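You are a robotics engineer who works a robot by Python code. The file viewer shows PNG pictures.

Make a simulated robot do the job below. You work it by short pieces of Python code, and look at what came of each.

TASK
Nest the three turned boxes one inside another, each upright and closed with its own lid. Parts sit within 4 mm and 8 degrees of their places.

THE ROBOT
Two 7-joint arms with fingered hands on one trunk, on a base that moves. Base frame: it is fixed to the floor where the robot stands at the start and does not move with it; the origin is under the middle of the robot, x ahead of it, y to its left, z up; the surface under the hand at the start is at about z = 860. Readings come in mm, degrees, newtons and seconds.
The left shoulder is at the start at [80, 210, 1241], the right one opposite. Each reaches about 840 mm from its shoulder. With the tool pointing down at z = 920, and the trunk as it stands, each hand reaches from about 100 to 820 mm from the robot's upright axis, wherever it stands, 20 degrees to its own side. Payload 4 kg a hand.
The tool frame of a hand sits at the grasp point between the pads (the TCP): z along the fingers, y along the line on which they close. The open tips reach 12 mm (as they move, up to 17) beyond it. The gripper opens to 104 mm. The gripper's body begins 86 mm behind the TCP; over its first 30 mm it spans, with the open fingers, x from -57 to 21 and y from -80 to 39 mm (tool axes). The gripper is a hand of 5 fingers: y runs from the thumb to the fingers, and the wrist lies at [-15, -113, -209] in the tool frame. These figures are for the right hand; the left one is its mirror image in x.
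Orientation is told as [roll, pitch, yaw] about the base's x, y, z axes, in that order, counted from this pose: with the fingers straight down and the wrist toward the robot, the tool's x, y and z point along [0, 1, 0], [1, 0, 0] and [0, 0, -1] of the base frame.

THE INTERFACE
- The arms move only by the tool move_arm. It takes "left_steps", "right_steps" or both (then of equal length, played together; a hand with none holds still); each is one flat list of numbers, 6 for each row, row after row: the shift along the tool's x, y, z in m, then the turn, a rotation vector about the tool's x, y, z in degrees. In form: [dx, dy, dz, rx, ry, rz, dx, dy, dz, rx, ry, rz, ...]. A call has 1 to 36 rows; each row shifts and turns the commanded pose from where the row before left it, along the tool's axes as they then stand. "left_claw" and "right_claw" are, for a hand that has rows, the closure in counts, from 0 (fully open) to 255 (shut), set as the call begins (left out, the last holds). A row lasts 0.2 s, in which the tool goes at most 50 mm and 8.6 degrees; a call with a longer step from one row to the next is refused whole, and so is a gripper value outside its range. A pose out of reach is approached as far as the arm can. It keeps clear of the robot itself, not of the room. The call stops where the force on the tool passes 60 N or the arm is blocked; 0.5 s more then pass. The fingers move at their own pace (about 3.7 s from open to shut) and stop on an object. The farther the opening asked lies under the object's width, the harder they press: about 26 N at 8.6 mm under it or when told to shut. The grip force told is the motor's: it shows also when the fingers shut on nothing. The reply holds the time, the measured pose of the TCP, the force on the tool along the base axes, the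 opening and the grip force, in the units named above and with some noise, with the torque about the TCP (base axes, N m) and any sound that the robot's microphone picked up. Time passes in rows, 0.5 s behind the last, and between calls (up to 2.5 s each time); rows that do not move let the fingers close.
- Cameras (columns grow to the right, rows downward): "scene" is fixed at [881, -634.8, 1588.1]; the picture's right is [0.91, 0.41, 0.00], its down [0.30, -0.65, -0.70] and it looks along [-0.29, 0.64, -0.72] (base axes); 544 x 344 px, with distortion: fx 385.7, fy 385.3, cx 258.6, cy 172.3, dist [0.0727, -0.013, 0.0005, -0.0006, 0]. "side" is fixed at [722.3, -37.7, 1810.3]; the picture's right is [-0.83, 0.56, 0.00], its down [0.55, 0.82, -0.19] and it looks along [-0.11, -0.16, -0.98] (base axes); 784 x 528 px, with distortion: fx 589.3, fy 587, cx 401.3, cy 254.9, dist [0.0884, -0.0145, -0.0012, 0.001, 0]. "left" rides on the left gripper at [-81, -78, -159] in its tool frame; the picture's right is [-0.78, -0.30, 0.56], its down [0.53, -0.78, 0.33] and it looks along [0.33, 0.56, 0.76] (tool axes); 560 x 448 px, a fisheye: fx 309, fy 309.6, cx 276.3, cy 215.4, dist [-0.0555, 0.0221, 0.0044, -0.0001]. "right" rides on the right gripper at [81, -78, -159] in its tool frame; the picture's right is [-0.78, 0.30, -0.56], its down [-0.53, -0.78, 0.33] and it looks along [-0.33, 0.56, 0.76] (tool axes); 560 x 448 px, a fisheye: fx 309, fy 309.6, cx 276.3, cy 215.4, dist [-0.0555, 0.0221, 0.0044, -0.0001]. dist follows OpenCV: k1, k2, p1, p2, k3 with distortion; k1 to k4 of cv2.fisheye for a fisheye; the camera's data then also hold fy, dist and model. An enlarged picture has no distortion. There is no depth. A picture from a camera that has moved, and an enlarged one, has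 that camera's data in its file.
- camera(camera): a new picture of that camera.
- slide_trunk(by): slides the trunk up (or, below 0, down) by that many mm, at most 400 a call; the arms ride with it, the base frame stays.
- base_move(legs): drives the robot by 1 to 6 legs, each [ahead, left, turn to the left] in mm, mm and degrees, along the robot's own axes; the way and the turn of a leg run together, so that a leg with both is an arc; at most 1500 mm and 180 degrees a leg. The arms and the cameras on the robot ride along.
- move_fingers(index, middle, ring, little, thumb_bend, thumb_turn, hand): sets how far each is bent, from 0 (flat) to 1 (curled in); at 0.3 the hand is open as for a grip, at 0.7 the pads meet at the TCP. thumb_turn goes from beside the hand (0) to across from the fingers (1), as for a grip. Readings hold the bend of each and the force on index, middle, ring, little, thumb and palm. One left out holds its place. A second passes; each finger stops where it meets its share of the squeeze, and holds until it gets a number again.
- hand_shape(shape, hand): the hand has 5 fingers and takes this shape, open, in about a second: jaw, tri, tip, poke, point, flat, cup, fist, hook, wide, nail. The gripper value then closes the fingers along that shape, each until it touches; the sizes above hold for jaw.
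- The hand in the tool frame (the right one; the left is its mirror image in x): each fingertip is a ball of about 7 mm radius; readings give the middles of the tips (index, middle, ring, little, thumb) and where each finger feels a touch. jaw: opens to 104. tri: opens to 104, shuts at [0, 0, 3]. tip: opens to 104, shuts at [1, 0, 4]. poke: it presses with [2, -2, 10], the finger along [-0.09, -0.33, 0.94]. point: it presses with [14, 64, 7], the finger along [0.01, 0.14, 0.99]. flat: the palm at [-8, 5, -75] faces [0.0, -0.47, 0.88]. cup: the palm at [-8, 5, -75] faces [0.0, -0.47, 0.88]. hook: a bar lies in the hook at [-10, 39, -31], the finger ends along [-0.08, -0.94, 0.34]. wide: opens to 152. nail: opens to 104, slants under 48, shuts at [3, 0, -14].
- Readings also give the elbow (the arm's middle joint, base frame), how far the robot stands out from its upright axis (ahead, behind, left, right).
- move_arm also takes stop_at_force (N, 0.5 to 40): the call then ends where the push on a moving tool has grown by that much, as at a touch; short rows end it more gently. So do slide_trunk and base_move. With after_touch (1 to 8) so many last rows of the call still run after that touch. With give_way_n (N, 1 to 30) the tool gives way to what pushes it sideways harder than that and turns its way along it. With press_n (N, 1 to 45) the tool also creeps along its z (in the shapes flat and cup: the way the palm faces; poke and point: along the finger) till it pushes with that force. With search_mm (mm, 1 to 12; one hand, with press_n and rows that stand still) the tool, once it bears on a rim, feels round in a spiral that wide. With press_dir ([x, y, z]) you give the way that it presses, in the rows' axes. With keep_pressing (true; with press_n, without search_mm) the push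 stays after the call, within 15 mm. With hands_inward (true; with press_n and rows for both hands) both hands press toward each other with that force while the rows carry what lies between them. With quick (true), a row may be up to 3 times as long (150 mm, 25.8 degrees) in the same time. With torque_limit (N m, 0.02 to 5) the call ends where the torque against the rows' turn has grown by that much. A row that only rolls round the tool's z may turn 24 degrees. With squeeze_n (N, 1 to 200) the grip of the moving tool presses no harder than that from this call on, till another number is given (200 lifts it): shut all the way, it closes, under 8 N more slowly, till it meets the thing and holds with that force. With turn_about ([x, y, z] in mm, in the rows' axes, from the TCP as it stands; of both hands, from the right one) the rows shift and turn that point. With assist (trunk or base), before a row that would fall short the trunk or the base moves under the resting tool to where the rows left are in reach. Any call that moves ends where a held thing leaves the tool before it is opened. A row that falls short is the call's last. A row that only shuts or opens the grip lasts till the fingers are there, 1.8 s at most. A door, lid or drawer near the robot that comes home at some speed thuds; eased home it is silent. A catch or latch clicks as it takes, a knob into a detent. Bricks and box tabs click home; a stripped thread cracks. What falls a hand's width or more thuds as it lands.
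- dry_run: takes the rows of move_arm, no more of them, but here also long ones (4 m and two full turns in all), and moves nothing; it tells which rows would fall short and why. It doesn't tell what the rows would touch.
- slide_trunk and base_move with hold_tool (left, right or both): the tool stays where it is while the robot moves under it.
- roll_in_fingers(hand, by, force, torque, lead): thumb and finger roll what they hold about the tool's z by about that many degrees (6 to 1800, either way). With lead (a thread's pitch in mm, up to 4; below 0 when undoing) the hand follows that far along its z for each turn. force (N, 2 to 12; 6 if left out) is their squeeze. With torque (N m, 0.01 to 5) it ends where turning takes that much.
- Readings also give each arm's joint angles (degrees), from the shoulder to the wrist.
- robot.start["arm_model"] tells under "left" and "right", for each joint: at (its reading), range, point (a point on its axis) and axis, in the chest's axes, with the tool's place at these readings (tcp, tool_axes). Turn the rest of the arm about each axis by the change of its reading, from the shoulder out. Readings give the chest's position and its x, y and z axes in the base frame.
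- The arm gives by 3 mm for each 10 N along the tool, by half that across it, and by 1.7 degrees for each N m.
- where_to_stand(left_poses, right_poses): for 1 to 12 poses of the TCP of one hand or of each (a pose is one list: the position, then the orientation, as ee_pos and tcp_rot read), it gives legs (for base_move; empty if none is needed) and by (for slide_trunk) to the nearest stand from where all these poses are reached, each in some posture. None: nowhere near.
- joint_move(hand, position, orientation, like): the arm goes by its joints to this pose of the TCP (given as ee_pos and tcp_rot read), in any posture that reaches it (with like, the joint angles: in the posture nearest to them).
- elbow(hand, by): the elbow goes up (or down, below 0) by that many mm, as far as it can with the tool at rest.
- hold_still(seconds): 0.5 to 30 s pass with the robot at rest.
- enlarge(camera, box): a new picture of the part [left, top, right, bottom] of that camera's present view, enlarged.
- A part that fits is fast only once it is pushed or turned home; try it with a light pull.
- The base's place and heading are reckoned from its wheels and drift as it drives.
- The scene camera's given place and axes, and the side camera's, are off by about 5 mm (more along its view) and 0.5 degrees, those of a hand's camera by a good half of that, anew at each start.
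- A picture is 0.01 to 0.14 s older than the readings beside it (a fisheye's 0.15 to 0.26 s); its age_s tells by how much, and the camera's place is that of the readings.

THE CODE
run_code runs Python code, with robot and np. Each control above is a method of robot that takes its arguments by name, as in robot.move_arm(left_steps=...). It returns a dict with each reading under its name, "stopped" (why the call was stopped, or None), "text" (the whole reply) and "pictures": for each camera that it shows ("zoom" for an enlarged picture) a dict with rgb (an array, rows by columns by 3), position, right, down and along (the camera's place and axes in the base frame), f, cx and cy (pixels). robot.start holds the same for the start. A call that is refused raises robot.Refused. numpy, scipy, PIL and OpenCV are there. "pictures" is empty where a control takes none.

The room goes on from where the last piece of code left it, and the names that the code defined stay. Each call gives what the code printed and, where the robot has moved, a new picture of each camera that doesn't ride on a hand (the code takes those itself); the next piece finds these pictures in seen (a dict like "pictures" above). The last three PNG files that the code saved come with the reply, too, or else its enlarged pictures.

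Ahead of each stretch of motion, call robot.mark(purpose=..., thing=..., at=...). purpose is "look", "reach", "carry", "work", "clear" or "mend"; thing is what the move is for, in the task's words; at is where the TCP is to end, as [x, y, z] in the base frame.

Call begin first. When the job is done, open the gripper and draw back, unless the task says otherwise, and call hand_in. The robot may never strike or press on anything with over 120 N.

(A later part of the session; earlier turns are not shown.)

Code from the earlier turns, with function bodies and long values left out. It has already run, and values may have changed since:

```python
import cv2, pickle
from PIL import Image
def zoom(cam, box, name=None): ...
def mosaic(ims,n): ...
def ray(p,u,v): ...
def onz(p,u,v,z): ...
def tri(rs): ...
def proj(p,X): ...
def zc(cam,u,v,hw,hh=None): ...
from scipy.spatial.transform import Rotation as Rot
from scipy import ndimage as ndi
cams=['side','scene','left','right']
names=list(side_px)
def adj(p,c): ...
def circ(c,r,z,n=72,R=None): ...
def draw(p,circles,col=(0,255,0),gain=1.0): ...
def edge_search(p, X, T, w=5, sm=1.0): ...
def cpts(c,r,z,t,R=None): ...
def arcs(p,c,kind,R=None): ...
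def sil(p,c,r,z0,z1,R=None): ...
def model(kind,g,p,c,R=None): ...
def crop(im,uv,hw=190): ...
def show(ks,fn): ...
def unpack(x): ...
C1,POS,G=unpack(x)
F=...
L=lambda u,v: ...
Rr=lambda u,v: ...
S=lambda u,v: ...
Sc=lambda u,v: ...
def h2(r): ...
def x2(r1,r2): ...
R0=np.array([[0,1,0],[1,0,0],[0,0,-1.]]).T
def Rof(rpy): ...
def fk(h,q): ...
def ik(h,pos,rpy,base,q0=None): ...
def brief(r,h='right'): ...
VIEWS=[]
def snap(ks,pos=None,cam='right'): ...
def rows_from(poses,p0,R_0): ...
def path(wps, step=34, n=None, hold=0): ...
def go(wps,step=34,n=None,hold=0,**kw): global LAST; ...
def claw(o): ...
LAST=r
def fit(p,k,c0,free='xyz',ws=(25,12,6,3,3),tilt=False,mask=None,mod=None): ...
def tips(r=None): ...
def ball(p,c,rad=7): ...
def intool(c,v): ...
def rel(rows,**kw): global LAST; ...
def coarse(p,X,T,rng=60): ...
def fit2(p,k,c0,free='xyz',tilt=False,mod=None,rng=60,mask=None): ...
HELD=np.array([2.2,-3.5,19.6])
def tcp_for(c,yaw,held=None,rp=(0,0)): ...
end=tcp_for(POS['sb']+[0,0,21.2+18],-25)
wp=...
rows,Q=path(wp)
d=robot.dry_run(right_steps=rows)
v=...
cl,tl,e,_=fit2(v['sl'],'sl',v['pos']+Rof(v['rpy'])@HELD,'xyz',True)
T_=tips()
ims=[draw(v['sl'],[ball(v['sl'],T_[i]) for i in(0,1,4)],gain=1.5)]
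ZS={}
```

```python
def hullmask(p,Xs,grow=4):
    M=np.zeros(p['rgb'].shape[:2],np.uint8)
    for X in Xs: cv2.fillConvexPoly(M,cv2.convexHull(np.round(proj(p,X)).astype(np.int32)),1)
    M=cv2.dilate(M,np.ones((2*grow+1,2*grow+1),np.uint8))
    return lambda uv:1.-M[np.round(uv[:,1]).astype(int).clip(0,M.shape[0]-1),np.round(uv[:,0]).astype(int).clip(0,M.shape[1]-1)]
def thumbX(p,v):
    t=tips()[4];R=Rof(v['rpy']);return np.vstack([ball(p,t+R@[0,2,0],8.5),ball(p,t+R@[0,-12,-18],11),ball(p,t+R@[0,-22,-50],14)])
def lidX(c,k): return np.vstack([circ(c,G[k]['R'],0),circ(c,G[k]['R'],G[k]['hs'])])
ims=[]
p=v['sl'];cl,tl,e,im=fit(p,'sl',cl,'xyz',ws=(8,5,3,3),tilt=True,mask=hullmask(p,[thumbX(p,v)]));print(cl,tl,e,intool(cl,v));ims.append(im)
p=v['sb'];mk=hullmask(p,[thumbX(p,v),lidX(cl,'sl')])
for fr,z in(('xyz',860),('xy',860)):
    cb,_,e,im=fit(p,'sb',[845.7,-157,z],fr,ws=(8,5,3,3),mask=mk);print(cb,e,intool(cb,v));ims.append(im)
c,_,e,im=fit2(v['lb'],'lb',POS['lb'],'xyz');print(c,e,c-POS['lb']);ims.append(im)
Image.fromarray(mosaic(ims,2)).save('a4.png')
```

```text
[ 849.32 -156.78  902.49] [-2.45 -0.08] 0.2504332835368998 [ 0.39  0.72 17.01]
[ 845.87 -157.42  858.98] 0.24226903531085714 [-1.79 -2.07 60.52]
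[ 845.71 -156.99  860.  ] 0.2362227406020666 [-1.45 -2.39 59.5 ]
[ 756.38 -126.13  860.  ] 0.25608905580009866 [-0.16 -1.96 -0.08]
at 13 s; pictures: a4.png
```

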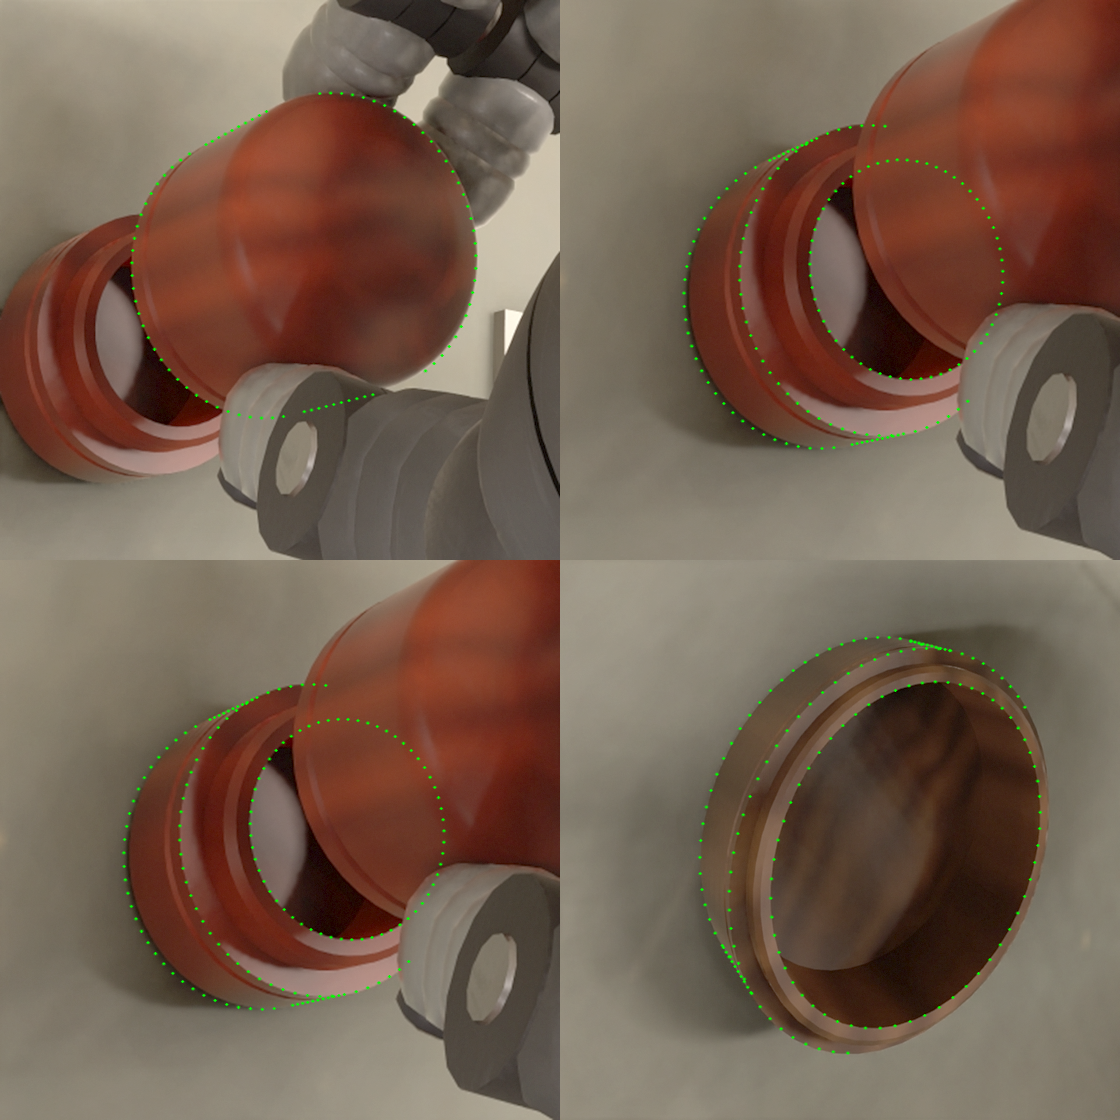

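```python
def move_held(c_now,c_to,dtilt=(0,0),n=3,**kw):
    global LAST
    p0=np.array(LAST['right_ee_pos']);R_=Rof(LAST['right_tcp_rot']);poses=[]
    for s in np.sin(np.linspace(0,1,n+1)[1:]*np.pi/2):
        dR=Rot.from_rotvec(np.radians([dtilt[0]*s,dtilt[1]*s,0])).as_matrix()
        poses.append((c_now+s*(np.array(c_to)-c_now)+dR@(p0-c_now),dR@R_))
    LAST=robot.move_arm(right_steps=rows_from(poses,p0,R_),**kw);brief(LAST);return LAST
def measure(kl,kb,zt=None,fn='m.png'):
    global HELD
    c0=np.array(LAST['right_ee_pos'])+Rof(LAST['right_tcp_rot'])@HELD
    v=snap([kl,kb],{kl:c0});p=v[kl]
    cl,tl,e,im0=fit2(p,kl,c0,'xyz',True,mask=hullmask(p,[thumbX(p,v)]),rng=40);print('lid',cl,tl,round(e,2),intool(cl,v))
    p=v[kb];mk=hullmask(p,[thumbX(p,v),lidX(cl,kl)])
    cb,_,e,im1=fit(p,kb,POS[kb],'xyz',ws=(14,8,5,3,3),mask=mk);print('base',cb,round(e,2),intool(cb,v),'base-lid',cb-cl)
    Image.fromarray(mosaic([v['full']['rgb'],im0,im1],3)).save(fn)
    return v,cl,tl,cb
HELD=intool(cl,v);POS['sb']=np.array([845.75,-157.1,859.7])
r=move_held(cl,[845.75,-157.1,884.5],(1.7,0))
v,cl,tl,cb=measure('sl','sb',fn='m1.png')
```

```text
stopped: None t 14.3
  right_ee_pos [845.5, -158.7, 901.0]
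  right_tcp_rot [1.6, 0.7, -24.8]
  right_contact_force [0.3, 0.4, 0.5]
  right_wrist_torque [-0.01, -0.01, -0.06]
  right_opening 19.7
  right_grip_force 25.5
  right_shape tri
  right_bend [0.61, 0.65, 1.0, 1.0, 0.58, 1.0]
  right_finger forces [14.5, 10.6, 0.1, 0.1, 24.2, 0.1]
  right_fingertips [[7.7, 18.7, 4.0], [-9.2, 15.3, 3.1], [-25.3, -4.6, -65.7], [-36.3, -5.5, -69.5], [-1.3, -22.8, 3.0]]
  right_touch [[6.9, 13.1, 3.9], [-7.4, 11.2, 4.9], None, None, [0.1, -18.1, 3.0]]
  right_joint angles [20.2, 53.4, -46.0, 57.6, 9.0, -73.5, 51.3]
  right_elbow [465.1, -262.8, 1052.9]
  right joints allow a turn about the tool's z of [50.0, -90.0]
  robot x, y, heading [142.6, 6.8, 6.3]
  chest position [145.9, 6.9, 1240.8]
lid [ 845.32 -158.15  881.99] [-0.62 -0.06] 0.23 [-0.1  -0.16 19.01]
base [ 845.64 -157.69  857.64] 0.0 [-0.23  0.24 43.37] base-lid [  0.32   0.46 -24.36]
at 14 s; pictures: scene, side, m1.png
```

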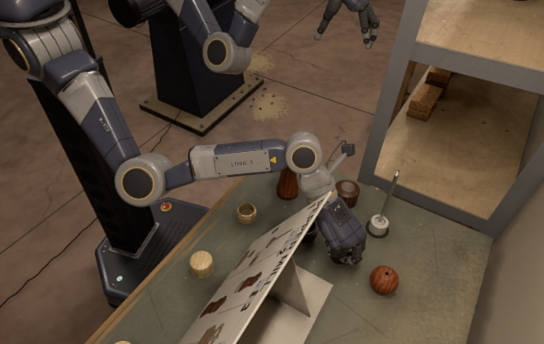

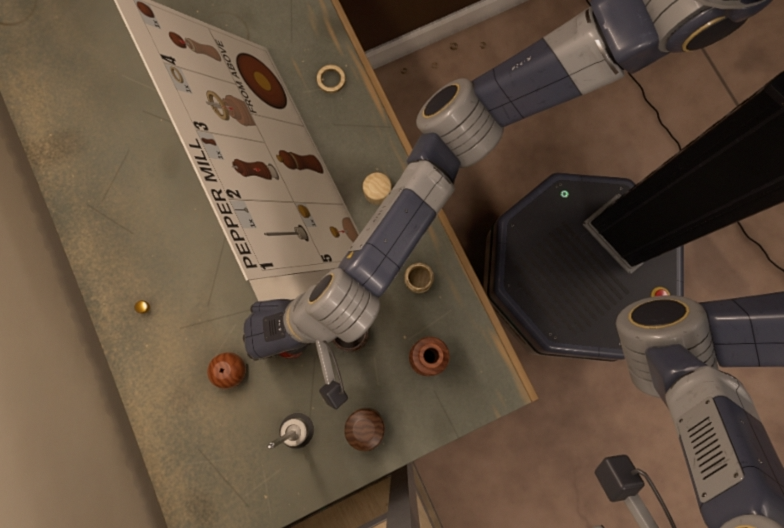

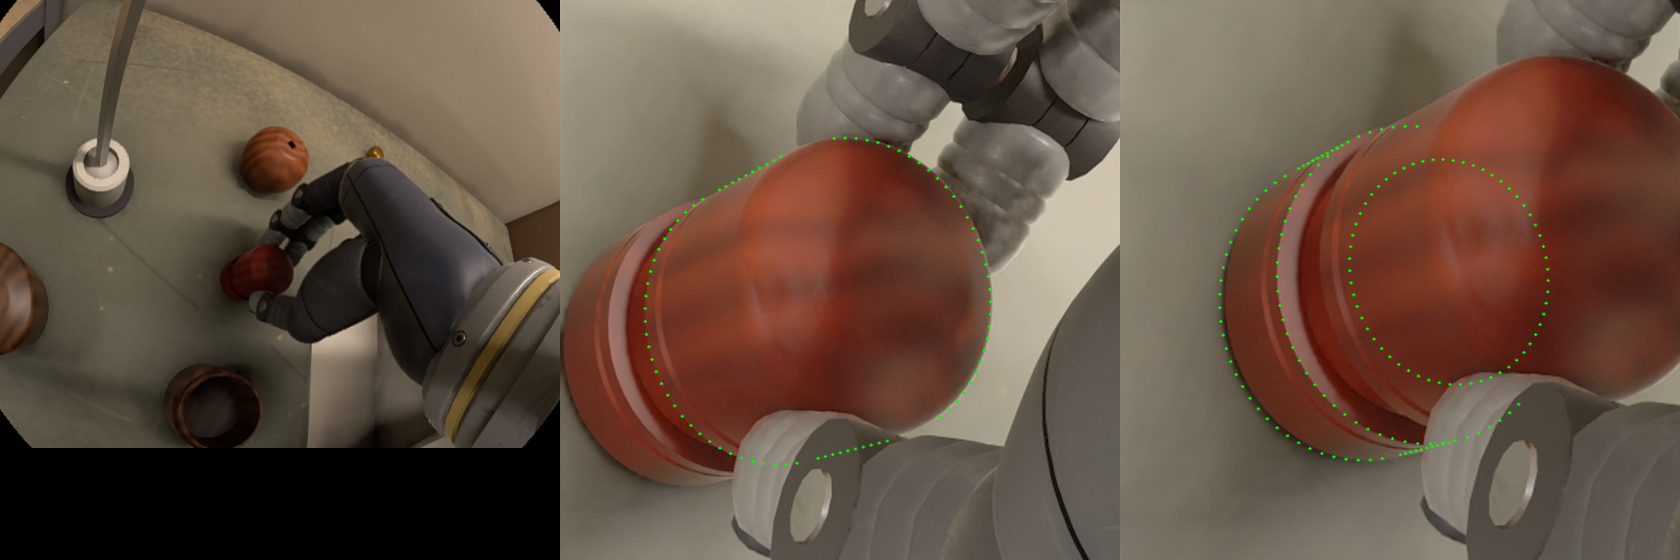

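```python
def relw(rows,**kw):
    R_=Rof(LAST['right_tcp_rot']);return rel([R_.T@np.array(q,float) for q in rows],**kw)
def down_dir(): return [float(a) for a in Rof(LAST['right_tcp_rot']).T@[0,0,-1.]]
robot.mark(purpose='work',thing='lid of the small box',at=[845.8,-158.2,891])
r=relw([[.3,.45,-1.5],[0,0,-1.5],[0,0,-1.5],[0,0,-1.5],[0,0,-1.5],[0,0,-1.5],[0,0,-1.5]],stop_at_force=6)
print(r['text'][:300])
v,cl,tl,cb=measure('sl','sb',fn='m2.png')
```

```text
stopped: stopped in row 7 (right hand): the force on the tool changed by as much as was asked; the commanded pose now lies on the row's line, as far along as the tool got t 16.4
  right_ee_pos [844.8, -158.6, 894.0]
  right_tcp_rot [1.7, 0.5, -24.8]
  right_contact_force [0.1, -0.1, 1.7]
  right_wrist_torque [0.03, 0.0, 0.01]
  right_opening 19.7
  right_grip_force 25.4
  right_shape tri
  right_bend [0.62, 0.64, 1.0, 1.0, 0.58, 1.0]
  right_finger forces [14.6, 13.1, 0.0, 0.1, 24.4, 0.0]
  right_fingertips [[8.2, 16.7, 3.4], [-8.2, 15.1, 3.8], [-25.3, -4.6, -65.7], [-36.3, -5.5, -69.5], [-2.2, -23.5, 2.8]]
  right_touch [[6.8, 13.3, 3.9], [-4.5, 11.6, 6.3], None, None, [0.3, -17.5, 3.8]]
  right_joint angles [20.0, 52.9, -46.0, 57.1, 8.4, -72.7, 51.6]
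  right_elbow [466.1, -262.3, 1049.4]
  right joints allow a turn about the tool's z of [50.0, -90.0]
  robot x, y, heading [142.6, 6.8, 6.3]
  chest position [145.7, 7.1, 1240.8]
  stopped in row 7 (right hand) the force on the tool changed by as much as was asked; the commanded pose now lies on the row's line, as far along as the tool got
clock: 16.4
left_ee_pos: [699.0, 217.6, 1153.6]
left_tcp_rot: [0.1, 0.1, 6.3]
left_contact_force: [-0.3, -0.4, -0.3]
left_wrist_torque: [-0.01, -0.02, 0.02]
left_opening: 103.6
left_grip_force: 0.1
left_shape: jaw
left_bend: [0.3, 0.3, 0.3, 0.3, 0.3, 0.97]
left_finger forces: [0.0, 0.1, 0.0, 0.1, 0.
lid [ 844.74 -155.3   877.99] [-0.49 -0.65] 0.31 [ 2.49 -1.3  16.1 ]
base [ 845.66 -157.49  858.13] 0.0 [ 0.3   0.63 35.89] base-lid [  0.92  -2.19 -19.86]
at 16 s; pictures: scene, side, m2.png
```

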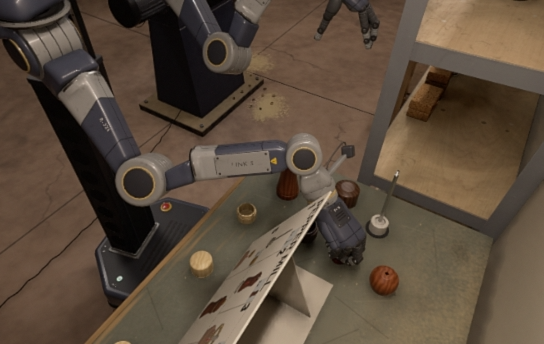

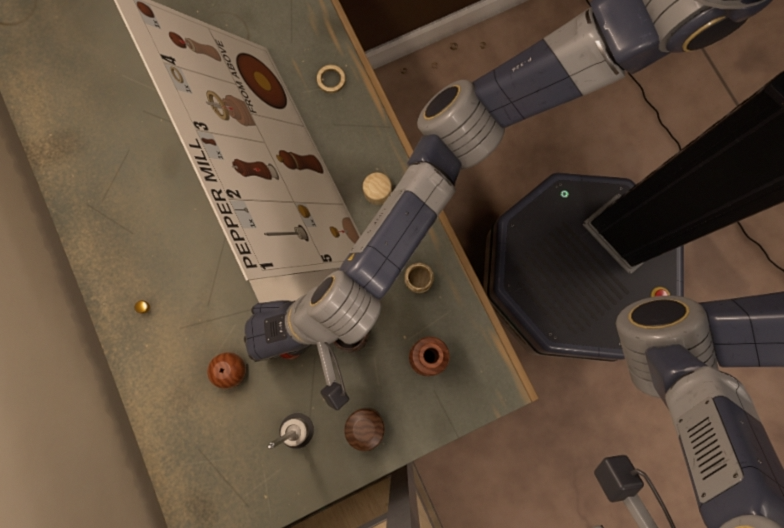

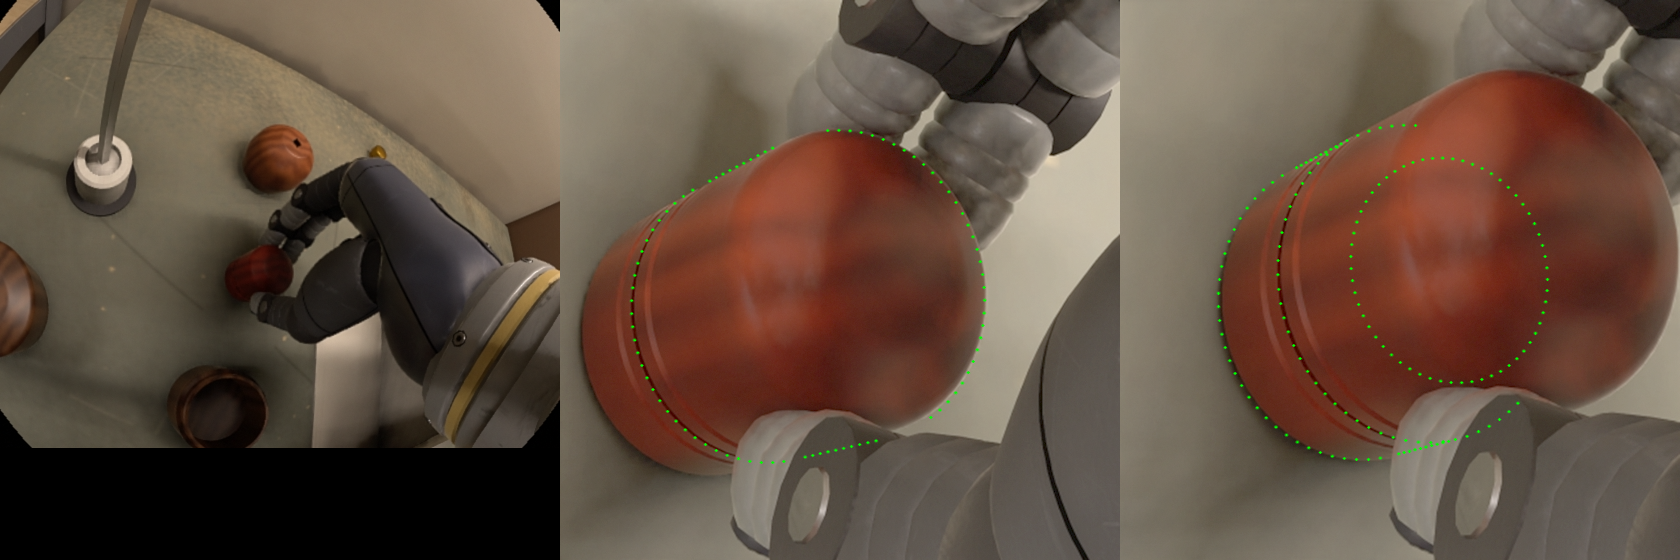

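```python
r=rel([[0,0,0]]*6,press_n=18,press_dir=down_dir())
print([l for l in r['text'].split('\n') if not l.startswith(('left','right'))])
v=snap(['sb']);p=v['sb']
m=proj(F['scene'],np.array([848.4,-155.7,880]))[0];q=zc('scene',m[0],m[1],30,22)
Image.fromarray(mosaic([draw(p,[],gain=1.6),draw(q,[],gain=1.6)],2)).save('m3.png')
```

```text
stopped: None t 17.8
  right_ee_pos [845.9, -159.6, 891.7]
  right_tcp_rot [2.0, -0.2, -24.6]
  right_contact_force [-1.0, -0.7, 17.1]
  right_mean force [-0.6, -0.95, 12.18]
  right_wrist_torque [-0.03, -0.07, 0.03]
  right_opening 22.2
  right_grip_force 25.7
  right_shape tri
  right_bend [0.63, 0.65, 1.0, 1.0, 0.58, 1.0]
  right_finger forces [15.0, 12.9, 0.1, 0.0, 26.6, 0.1]
  right_fingertips [[8.2, 16.7, 3.4], [-9.5, 13.8, 3.2], [-25.3, -4.6, -65.7], [-36.3, -5.5, -69.5], [-0.4, -23.9, 2.5]]
  right_touch [[6.9, 12.9, 4.0], [-5.3, 10.8, 5.4], None, None, [0.7, -18.6, 2.1]]
  right_joint angles [19.8, 52.5, -46.0, 56.3, 7.8, -71.1, 51.8]
  right_elbow [468.0, -260.5, 1049.4]
  right joints allow a turn about the tool's z of [50.0, -90.0]
  robot x, y, heading [142.6, 6.8, 6.3]
  chest position [143.4, 9.3, 1241.3]
  heard snap
['clock: 17.8', 'trunk travel left (down, up): [-616.0, 224.0]', 'robot x, y, heading: [142.6, 6.8, 6.3]', 'stands out: [727.0, 270.0, 298.0, 373.0]', 'chest position: [143.4, 9.3, 1241.3]', 'chest axes: [[0.9939, 0.1099, -0.0006], [-0.1099, 0.9939, 0.0], [0.0006, 0.0001, 1.0]]', 'heard: snap']
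at 18 s; pictures: scene, side, m3.png
```

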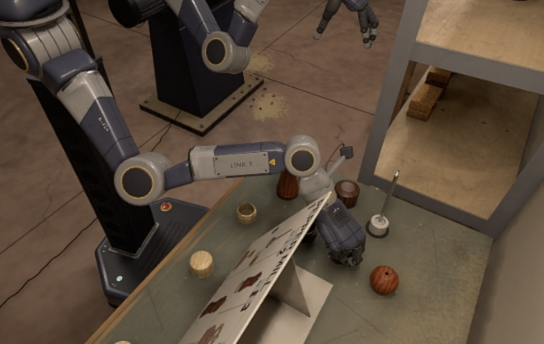

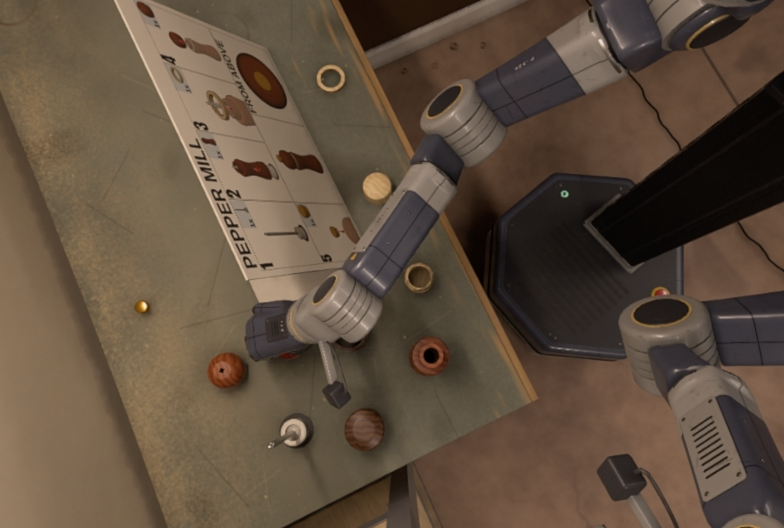

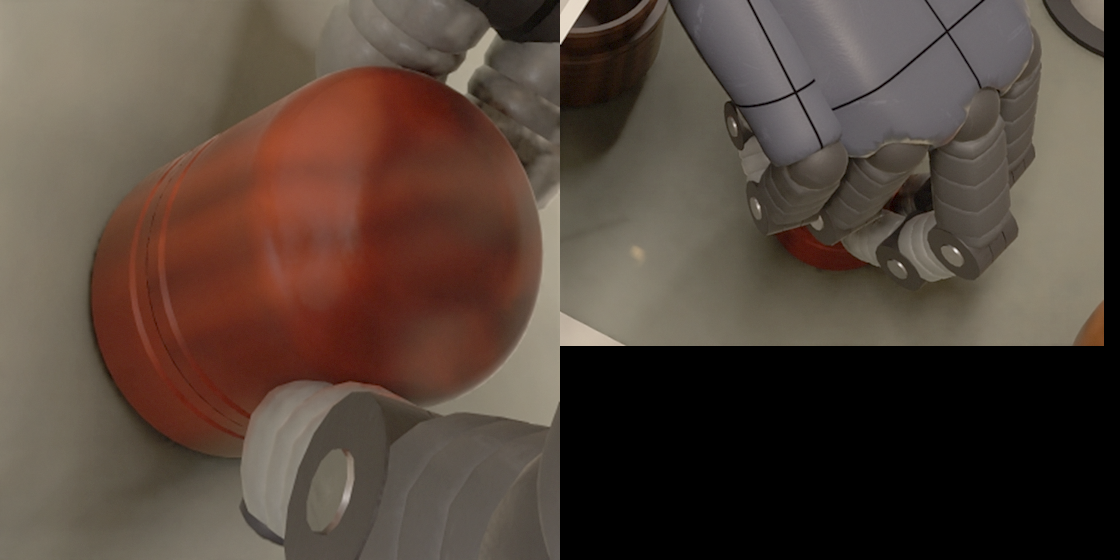

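```python
for s_ in 'sml': G[s_+'x']=dict(R=G[s_+'b']['R'],hs=G[s_+'b']['hs']+G[s_+'l']['hs'])
POS['sx']=POS['sb'].copy()
# tool pose from the camera's own data, so that reading noise cancels
def toolpose(p):
    Rc=np.c_[p['right'],p['down'],p['along']];R=Rc@RCT.T;return np.array(p['position'])-R@[81,-78,-159],R
RCT=Rot.from_matrix([Rof(w['rpy']).T@np.c_[w['full']['right'],w['full']['down'],w['full']['along']] for w in VIEWS]).mean().as_matrix()
def intool(c,v):
    p,R=toolpose(v['full']);return R.T@(c-p)
v=snap(['sx']);p=v['sx'];c,t,e,im0=fit2(p,'sx',POS['sx'],'xyz',True,mask=hullmask(p,[thumbX(p,v)]),rng=30);print('on table',c,t,e,intool(c,v));HELD=intool(c,v)
robot.mark(purpose='carry',thing='small box',at=[617,-138,897])
r=relw([[0,0,5],[0,0,9],[0,0,10],[0,0,7]])
c0=np.array(r['right_ee_pos'])+Rof(r['right_tcp_rot'])@HELD
v=snap(['sx'],{'sx':c0});p=v['sx'];c,t,e,im1=fit2(p,'sx',c0,'xyz',True,mask=hullmask(p,[thumbX(p,v)]),rng=30);print(c,t,e,intool(c,v))
Image.fromarray(mosaic([v['full']['rgb'],im0,im1],3)).save('m4.png')
```

```text
on table [ 846.05 -156.29  858.18] [-0.06  0.1 ] 0.35193812543244135 [ 0.77  0.02 32.72]
stopped: None t 19.6
  right_ee_pos [844.8, -159.9, 910.8]
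  right_tcp_rot [1.6, 0.5, -24.7]
  right_contact_force [-0.3, -0.7, -0.5]
  right_wrist_torque [-0.03, -0.03, 0.04]
  right_opening 20.8
  right_grip_force 26.2
  right_shape tri
  right_bend [0.62, 0.65, 1.0, 1.0, 0.55, 1.0]
  right_finger forces [15.0, 10.9, 0.0, 0.0, 23.7, 0.0]
  right_fingertips [[8.2, 16.7, 3.4], [-9.5, 13.8, 3.2], [-25.3, -4.6, -65.7], [-36.3, -5.5, -69.5], [0.6, -23.0, 2.5]]
  right_touch [[7.3, 12.8, 4.2], [-5.9, 10.9, 4.8], None, None, [1.6, -18.5, 2.0]]
  right_joint angles [20.1, 53.9, -44.9, 58.6, 8.7, -75.0, 50.5]
  right_elbow [468.3, -261.9, 1053.7]
  right joints allow a turn about the tool's z of [60.0, -90.0]
  robot x, y, heading [142.6, 6.8, 6.3]
  chest position [146.9, 7.0, 1239.1]
[ 845.68 -158.9   877.06] [1.71 1.38] 0.2482281187549453 [ 1.4  -0.02 34.22]
at 20 s; pictures: scene, side, m4.png
```

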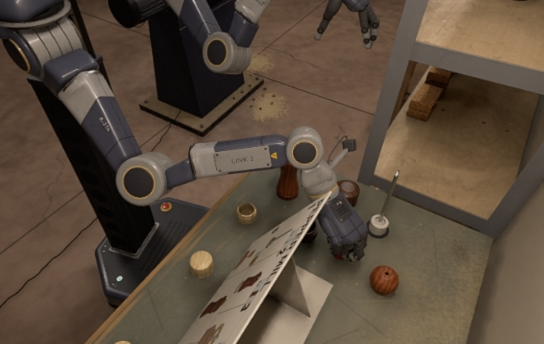

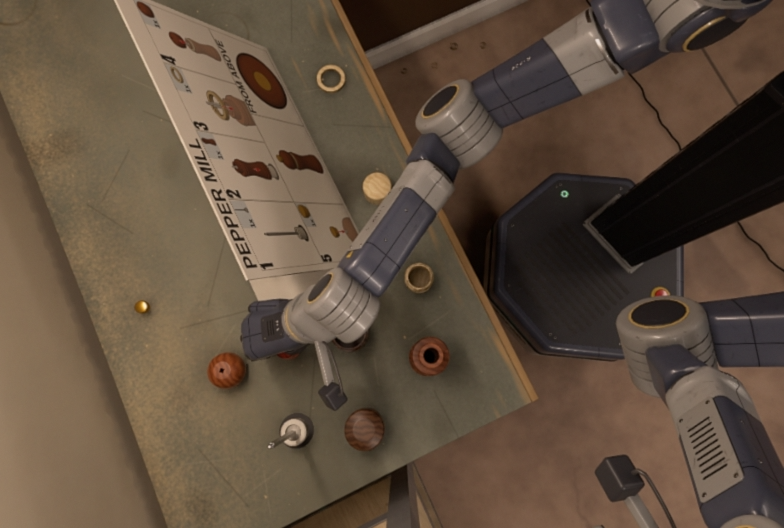

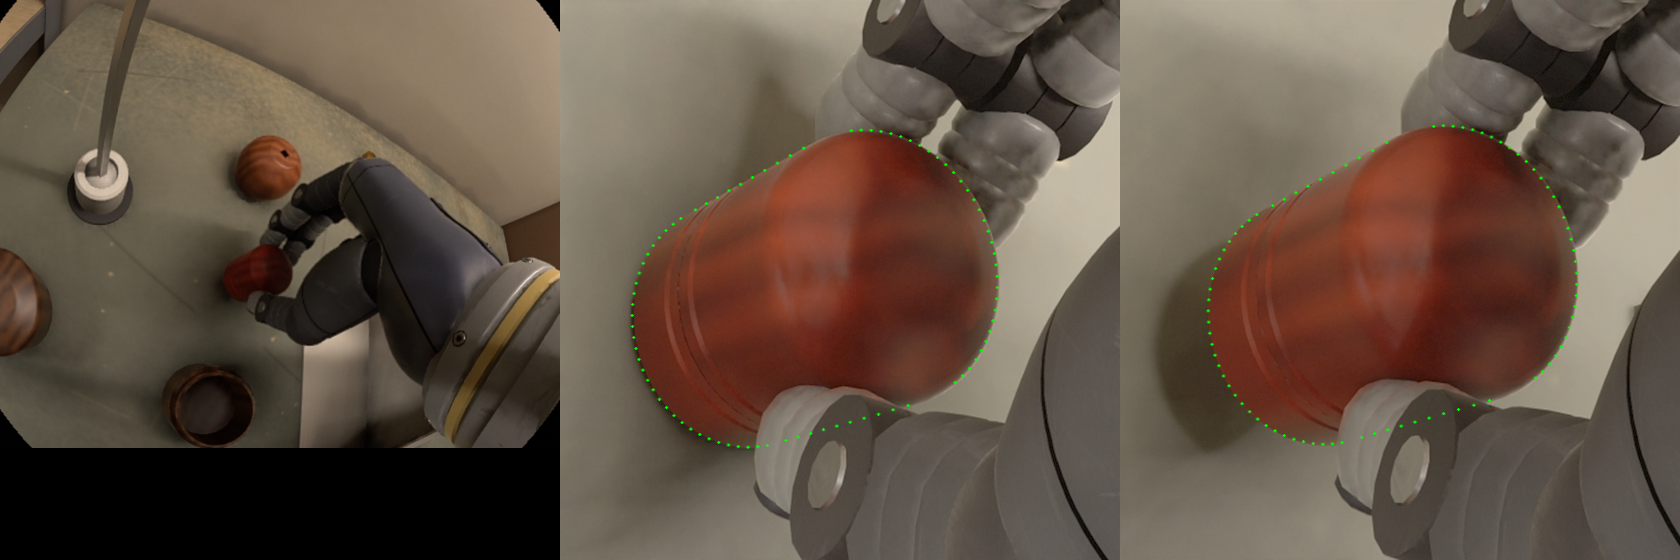

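```python
def level_rpy(v,t,dyaw):
    R=Rot.from_euler('z',dyaw,degrees=True).as_matrix()@Rot.from_rotvec(np.radians([-t[0],-t[1],0])).as_matrix()@toolpose(v['full'])[1]
    return Rot.from_matrix(R@R0.T).as_euler('xyz',degrees=True)
HELD=intool(c,v);e_=level_rpy(v,t,13);print(e_)
end=tcp_for(POS['mb']+[0,0,26+16],e_[2],rp=e_[:2]);print(end)
wp=[[832,-150,940,1,0,-25],[770,-126,950,e_[0],e_[1],-25],[680,-126,950,e_[0],e_[1],-19],end]
robot.mark(purpose='carry',thing='small box',at=[617,-138,897])
r=go(wp)
v,cl,tl,cb=measure('sx','mb',fn='m5.png')
```

```text
[  0.6   -1.46 -11.67]
[np.float64(615.7994423173574), np.float64(-138.93003714736474), np.float64(936.2742573839148), np.float64(0.5988551502269638), np.float64(-1.4580912627173988), np.float64(-11.67121506392441)]
stopped: None t 22.1
  right_ee_pos [616.4, -138.1, 938.0]
  right_tcp_rot [0.4, -1.2, -11.7]
  right_contact_force [0.5, 0.4, 0.1]
  right_wrist_torque [0.03, -0.03, 0.01]
  right_opening 20.8
  right_grip_force 26.4
  right_shape tri
  right_bend [0.62, 0.65, 1.0, 1.0, 0.55, 1.0]
  right_finger forces [15.1, 10.8, 0.1, 0.0, 23.7, 0.0]
  right_fingertips [[8.2, 16.7, 3.4], [-9.5, 13.8, 3.2], [-25.3, -4.6, -65.7], [-36.3, -5.5, -69.5], [0.6, -23.0, 2.5]]
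  right_touch [[6.4, 13.5, 4.1], [-5.5, 10.3, 5.3], None, None, [1.0, -18.5, 1.4]]
  right_joint angles [46.8, 20.1, -63.1, 118.1, -4.4, -95.7, 36.4]
  right_elbow [305.3, -267.0, 956.4]
  right joints allow a turn about the tool's z of [30.0, -240.0]
  robot x, y, heading [142.6, 6.8, 6.3]
  chest position [145.2, 7.9, 1241.3]
lid [ 616.94 -135.26  904.88] [-0.78 -0.3 ] 0.24 [ 1.5  -0.01 33.77]
base [ 617.7  -138.53  860.37] 0.25 [-1.82  0.38 78.28] base-lid [  0.76  -3.27 -44.5 ]
at 22 s; pictures: scene, side, m5.png
```

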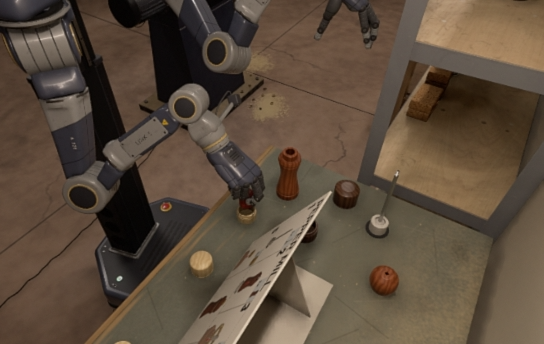

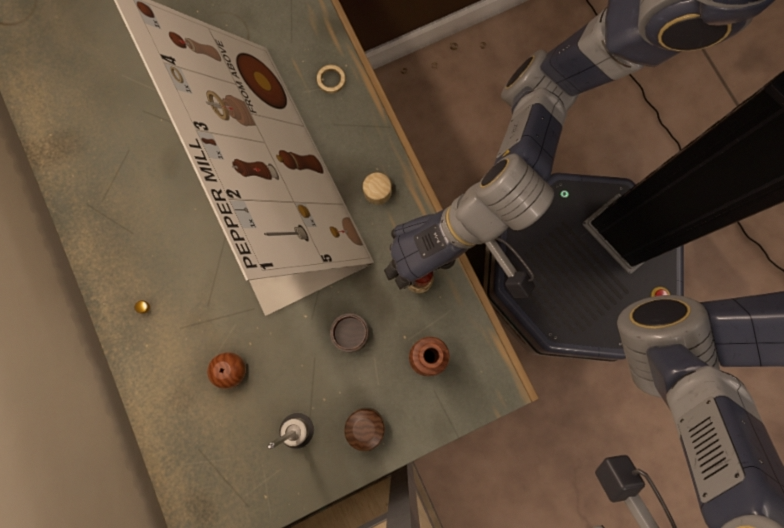

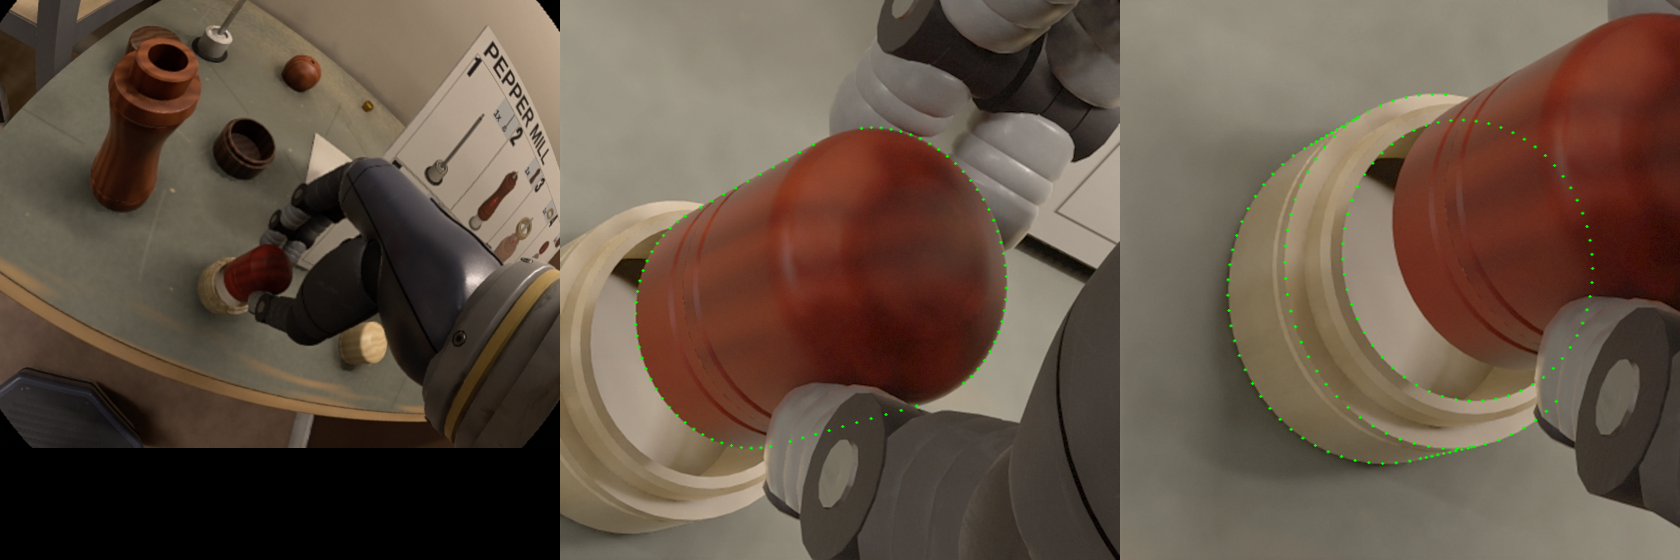

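```python
POS['mb']=cb.copy()
r=move_held(cl,cb+[0,0,26+3],(0.5,0.3))
v,cl,tl,cb=measure('sx','mb',fn='m6.png')
m=proj(F['scene'],np.array([619.5,-137.9,885]))[0];q=adj(zc('scene',m[0],m[1],30,22),C1[1])
c1,_,e,im=fit2(q,'mb',[619.5,-137.9,859.4],'xy',rng=10);print(c1,e)
def modlow(k): return lambda p,c,R:tuple(np.vstack(a) for a in zip(cpts(c,G[k]['R'],0,arcs(p,c,'near',R),R),sil(p,c,G[k]['R'],2,16,R)))
c2,_,e,im2=fit2(q,'sx',c1+cl-cb,'xy',rng=10,mod=modlow('sx'));print(c2,e,c1-c2)
Image.fromarray(mosaic([im,im2],2)).save('m7.png')
```

```text
stopped: None t 23.0
  right_ee_pos [616.8, -140.3, 921.9]
  right_tcp_rot [0.8, -0.8, -11.7]
  right_contact_force [-0.4, -0.3, -0.4]
  right_wrist_torque [-0.03, -0.01, 0.01]
  right_opening 20.8
  right_grip_force 25.9
  right_shape tri
  right_bend [0.62, 0.65, 1.0, 1.0, 0.58, 1.0]
  right_finger forces [14.8, 9.9, 0.0, 0.0, 23.6, 0.1]
  right_fingertips [[8.2, 16.7, 3.4], [-9.6, 14.4, 3.4], [-25.3, -4.6, -65.7], [-36.3, -5.5, -69.5], [-0.6, -22.3, 2.3]]
  right_touch [[7.2, 13.4, 5.2], [-7.5, 10.5, 4.3], None, None, [0.0, -19.5, 2.3]]
  right_joint angles [49.6, 16.7, -63.8, 116.5, -5.5, -91.8, 34.1]
  right_elbow [287.6, -255.6, 950.1]
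  right joints allow a turn about the tool's z of [40.0, -240.0]
  robot x, y, heading [142.6, 6.8, 6.3]
  chest position [145.0, 7.9, 1241.3]
lid [ 617.77 -140.27  888.09] [-0.72  0.23] 0.23 [ 0.49 -0.13 33.37]
base [ 617.93 -139.41  858.83] 0.24 [ 1.   -0.53 62.64] base-lid [  0.17   0.86 -29.26]
[ 619.51 -137.84  859.4 ] 0.24758080334454222
[ 621.11 -141.71  888.66] 0.7492204036949923 [ -1.6    3.87 -29.26]
at 23 s; pictures: scene, side, m6.png, m7.png
```

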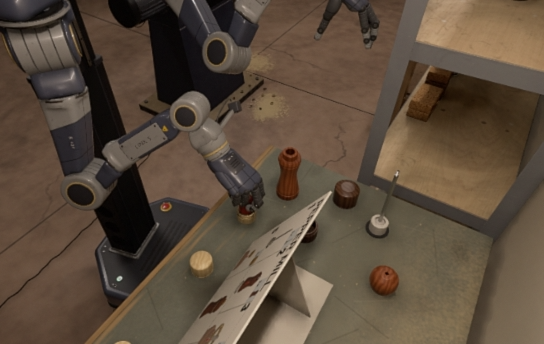

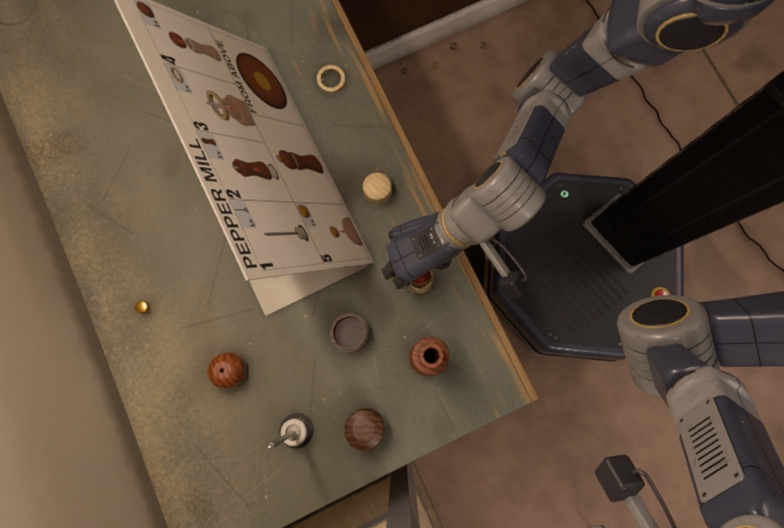

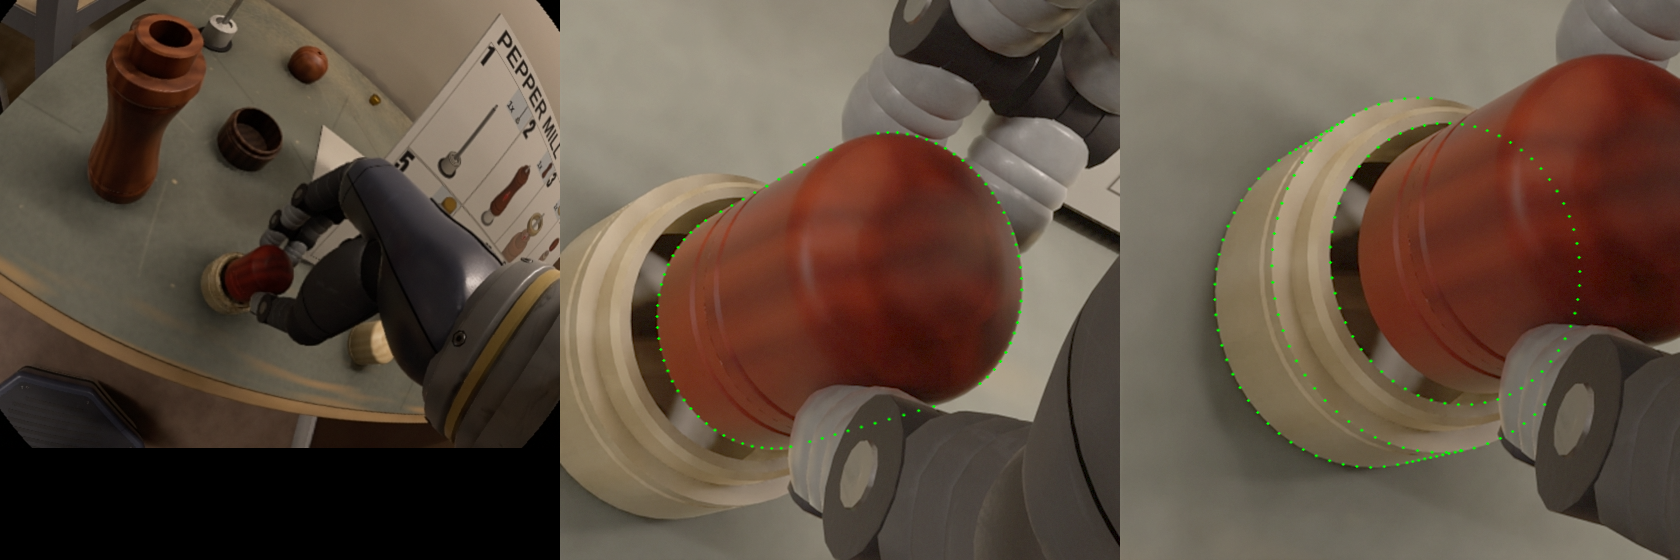

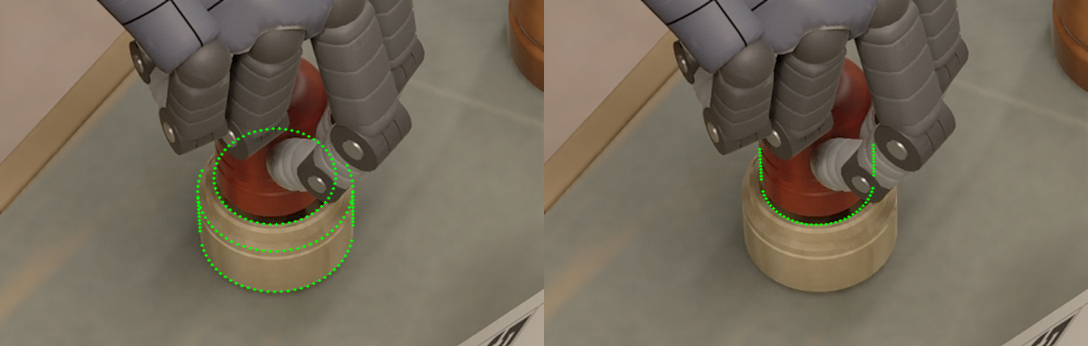

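```python
POS['mb']=cb.copy()
r=relw([[.3,1.0,-1.5],[0,0,-3],[0,0,-4],[0,0,-5],[0,0,-5],[0,0,-4],[0,0,-2],[0,0,-1.5],[0,0,-1.5],[0,0,-1.5]],stop_at_force=3)
v,cl,tl,cb=measure('sx','mb',fn='m8.png')
q=zc('scene',m[0],m[1],30,22);Image.fromarray(q['rgb']).save('m9.png')
```

```text
stopped: stopped in row 9 (right hand): the force on the tool changed by as much as was asked; the commanded pose now lies on the row's line, as far along as the tool got t 25.4
  right_ee_pos [616.9, -139.9, 899.3]
  right_tcp_rot [0.8, -0.8, -11.8]
  right_contact_force [0.8, 0.0, 1.0]
  right_wrist_torque [-0.02, -0.02, -0.01]
  right_opening 20.8
  right_grip_force 25.8
  right_shape tri
  right_bend [0.62, 0.65, 1.0, 1.0, 0.58, 1.0]
  right_finger forces [14.9, 10.1, 0.0, 0.1, 23.5, 0.1]
  right_fingertips [[8.2, 16.7, 3.4], [-9.6, 14.4, 3.4], [-25.3, -4.6, -65.7], [-36.3, -5.5, -69.5], [-0.6, -22.3, 2.3]]
  right_touch [[7.4, 13.5, 4.2], [-7.7, 11.0, 4.2], None, None, [0.0, -18.9, 1.7]]
  right_joint angles [52.5, 11.3, -65.2, 114.4, -9.1, -86.4, 31.5]
  right_elbow [265.2, -242.2, 944.0]
  right joints allow a turn about the tool's z of [50.0, -230.0]
  robot x, y, heading [142.6, 6.8, 6.3]
  chest position [145.0, 7.9, 1241.2]
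  stopped in row 9 (right hand) the force on the tool changed by as much as was asked; the commanded pose now lies on the row's line, as far along as the tool got
lid [ 617.36 -139.84  865.24] [-2.11 -1.42] 0.24 [ 0.19  0.55 32.95]
base [ 617.03 -138.98  859.9 ] 0.0 [ 0.89 -0.02 38.28] base-lid [-0.33  0.86 -5.33]
at 25 s; pictures: scene, side, m8.png, m9.png
```

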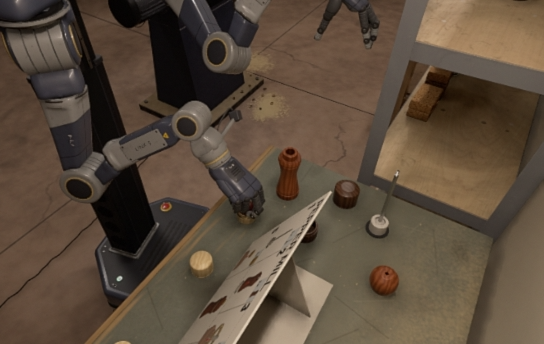

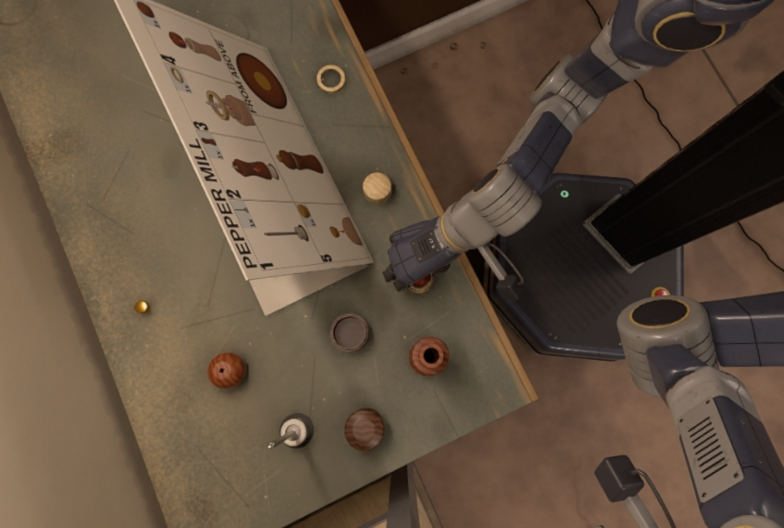

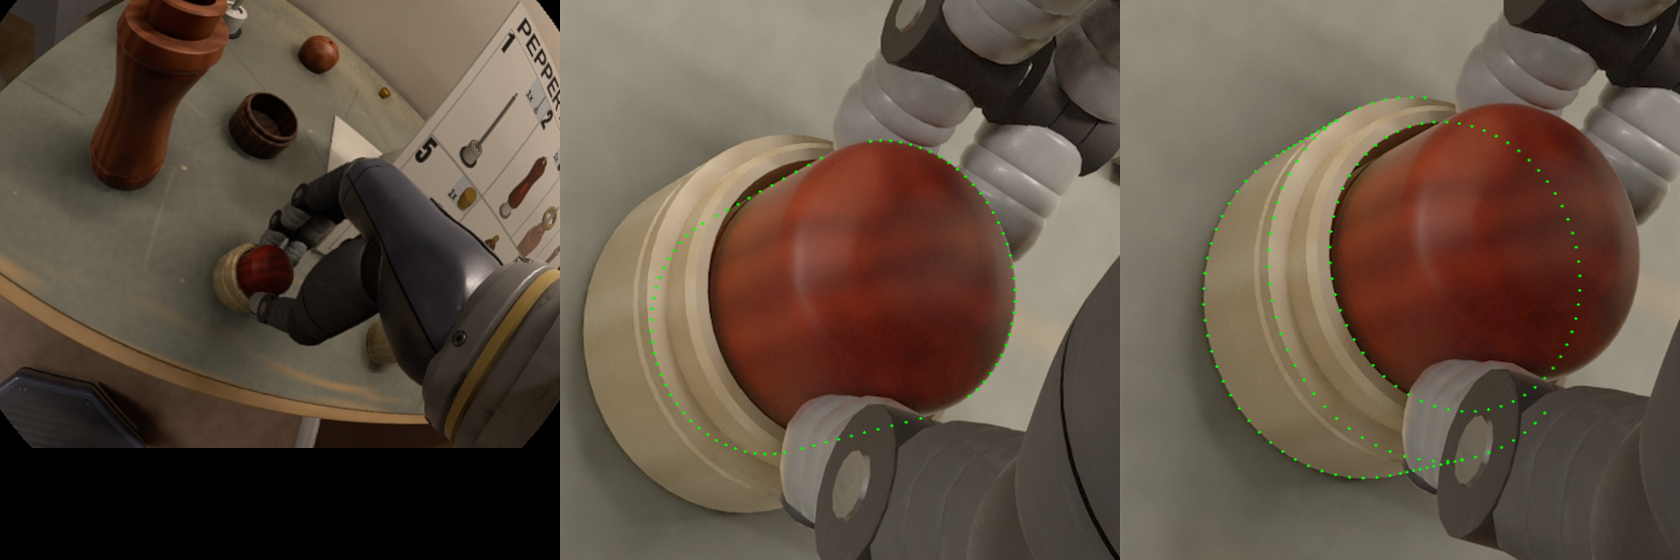

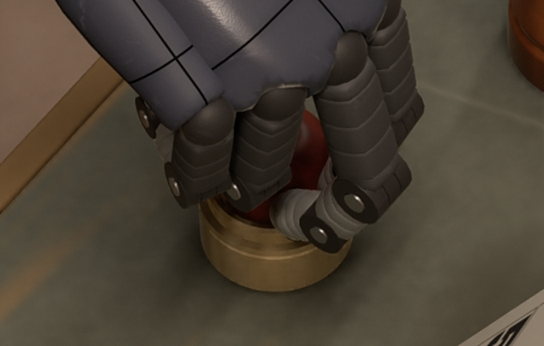

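```python
robot.mark(purpose='clear',thing='small box',at=[616,-142,930])
r=rel([[0,0,0]],right_claw=claw(68))
if r['right_opening']>48:
    robot.mark(purpose='reach',thing='lid of the middle box',at=[592,-299,882])
    r=go([[616,-143,926,0,0,-11.5],[604,-215,942,0,0,-10],[592.5,-292,926,0,0,-8],[592,-299,912,0,0,-8]])
    v=snap(['ml','mb']);p=v['ml'];c,t,e,im0=fit2(p,'ml',POS['ml'],'xyz',mask=hullmask(p,[thumbX(p,v)]));print(c,e,intool(c,v))
    q=zc('scene',m[0],m[1],30,22);q2=zc('side',419,277,33,33)
    Image.fromarray(mosaic([v['full']['rgb'],im0,q['rgb'],q2['rgb']],2)).save('n1.png')
```

```text
stopped: None t 27.3
  right_ee_pos [617.0, -139.9, 899.3]
  right_tcp_rot [0.8, -0.8, -11.8]
  right_contact_force [0.3, -0.4, 1.4]
  right_mean force [0.15, -0.06, 0.11]
  right_wrist_torque [-0.02, -0.02, 0.0]
  right_opening 70.8
  right_grip_force 0.1
  right_shape tri
  right_bend [0.44, 0.44, 0.95, 0.96, 0.42, 0.99]
  right_finger forces [0.1, 0.1, 0.1, 0.0, 0.0, 0.0]
  right_fingertips [[8.3, 40.5, 4.4], [-9.0, 41.3, 3.3], [-25.7, -6.8, -55.7], [-37.3, -8.3, -61.9], [-0.1, -43.2, 3.6]]
  right_joint angles [52.5, 11.3, -65.2, 114.4, -9.1, -86.3, 31.5]
  right_elbow [265.2, -242.2, 944.0]
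  right joints allow a turn about the tool's z of [50.0, -230.0]
  robot x, y, heading [142.6, 6.8, 6.3]
  chest position [145.0, 7.9, 1241.3]
stopped: None t 29.4
  right_ee_pos [591.1, -299.8, 910.1]
  right_tcp_rot [0.3, -0.2, -8.2]
  right_contact_force [0.1, -0.5, 0.8]
  right_wrist_torque [0.03, -0.02, 0.02]
  right_opening 68.8
  right_grip_force 0.0
  right_shape tri
  right_bend [0.44, 0.44, 0.95, 0.96, 0.43, 0.99]
  right_finger forces [0.0, 0.0, 0.0, 0.0, 0.0, 0.0]
  right_fingertips [[8.3, 40.5, 4.4], [-9.0, 41.3, 3.3], [-25.7, -6.8, -55.7], [-37.3, -8.3, -61.9], [0.3, -42.2, 3.7]]
  right_joint angles [78.5, 8.9, -51.0, 117.0, 13.8, -85.4, -7.5]
  right_elbow [236.9, -228.0, 944.6]
  right joints allow a turn about the tool's z of [70.0, -210.0]
  robot x, y, heading [142.6, 6.8, 6.3]
  chest position [144.9, 7.6, 1241.3]
[ 590.83 -300.15  858.44] 0.46254233410503764 [-0.49  0.57 50.79]
at 29 s; pictures: scene, side, n1.png
```

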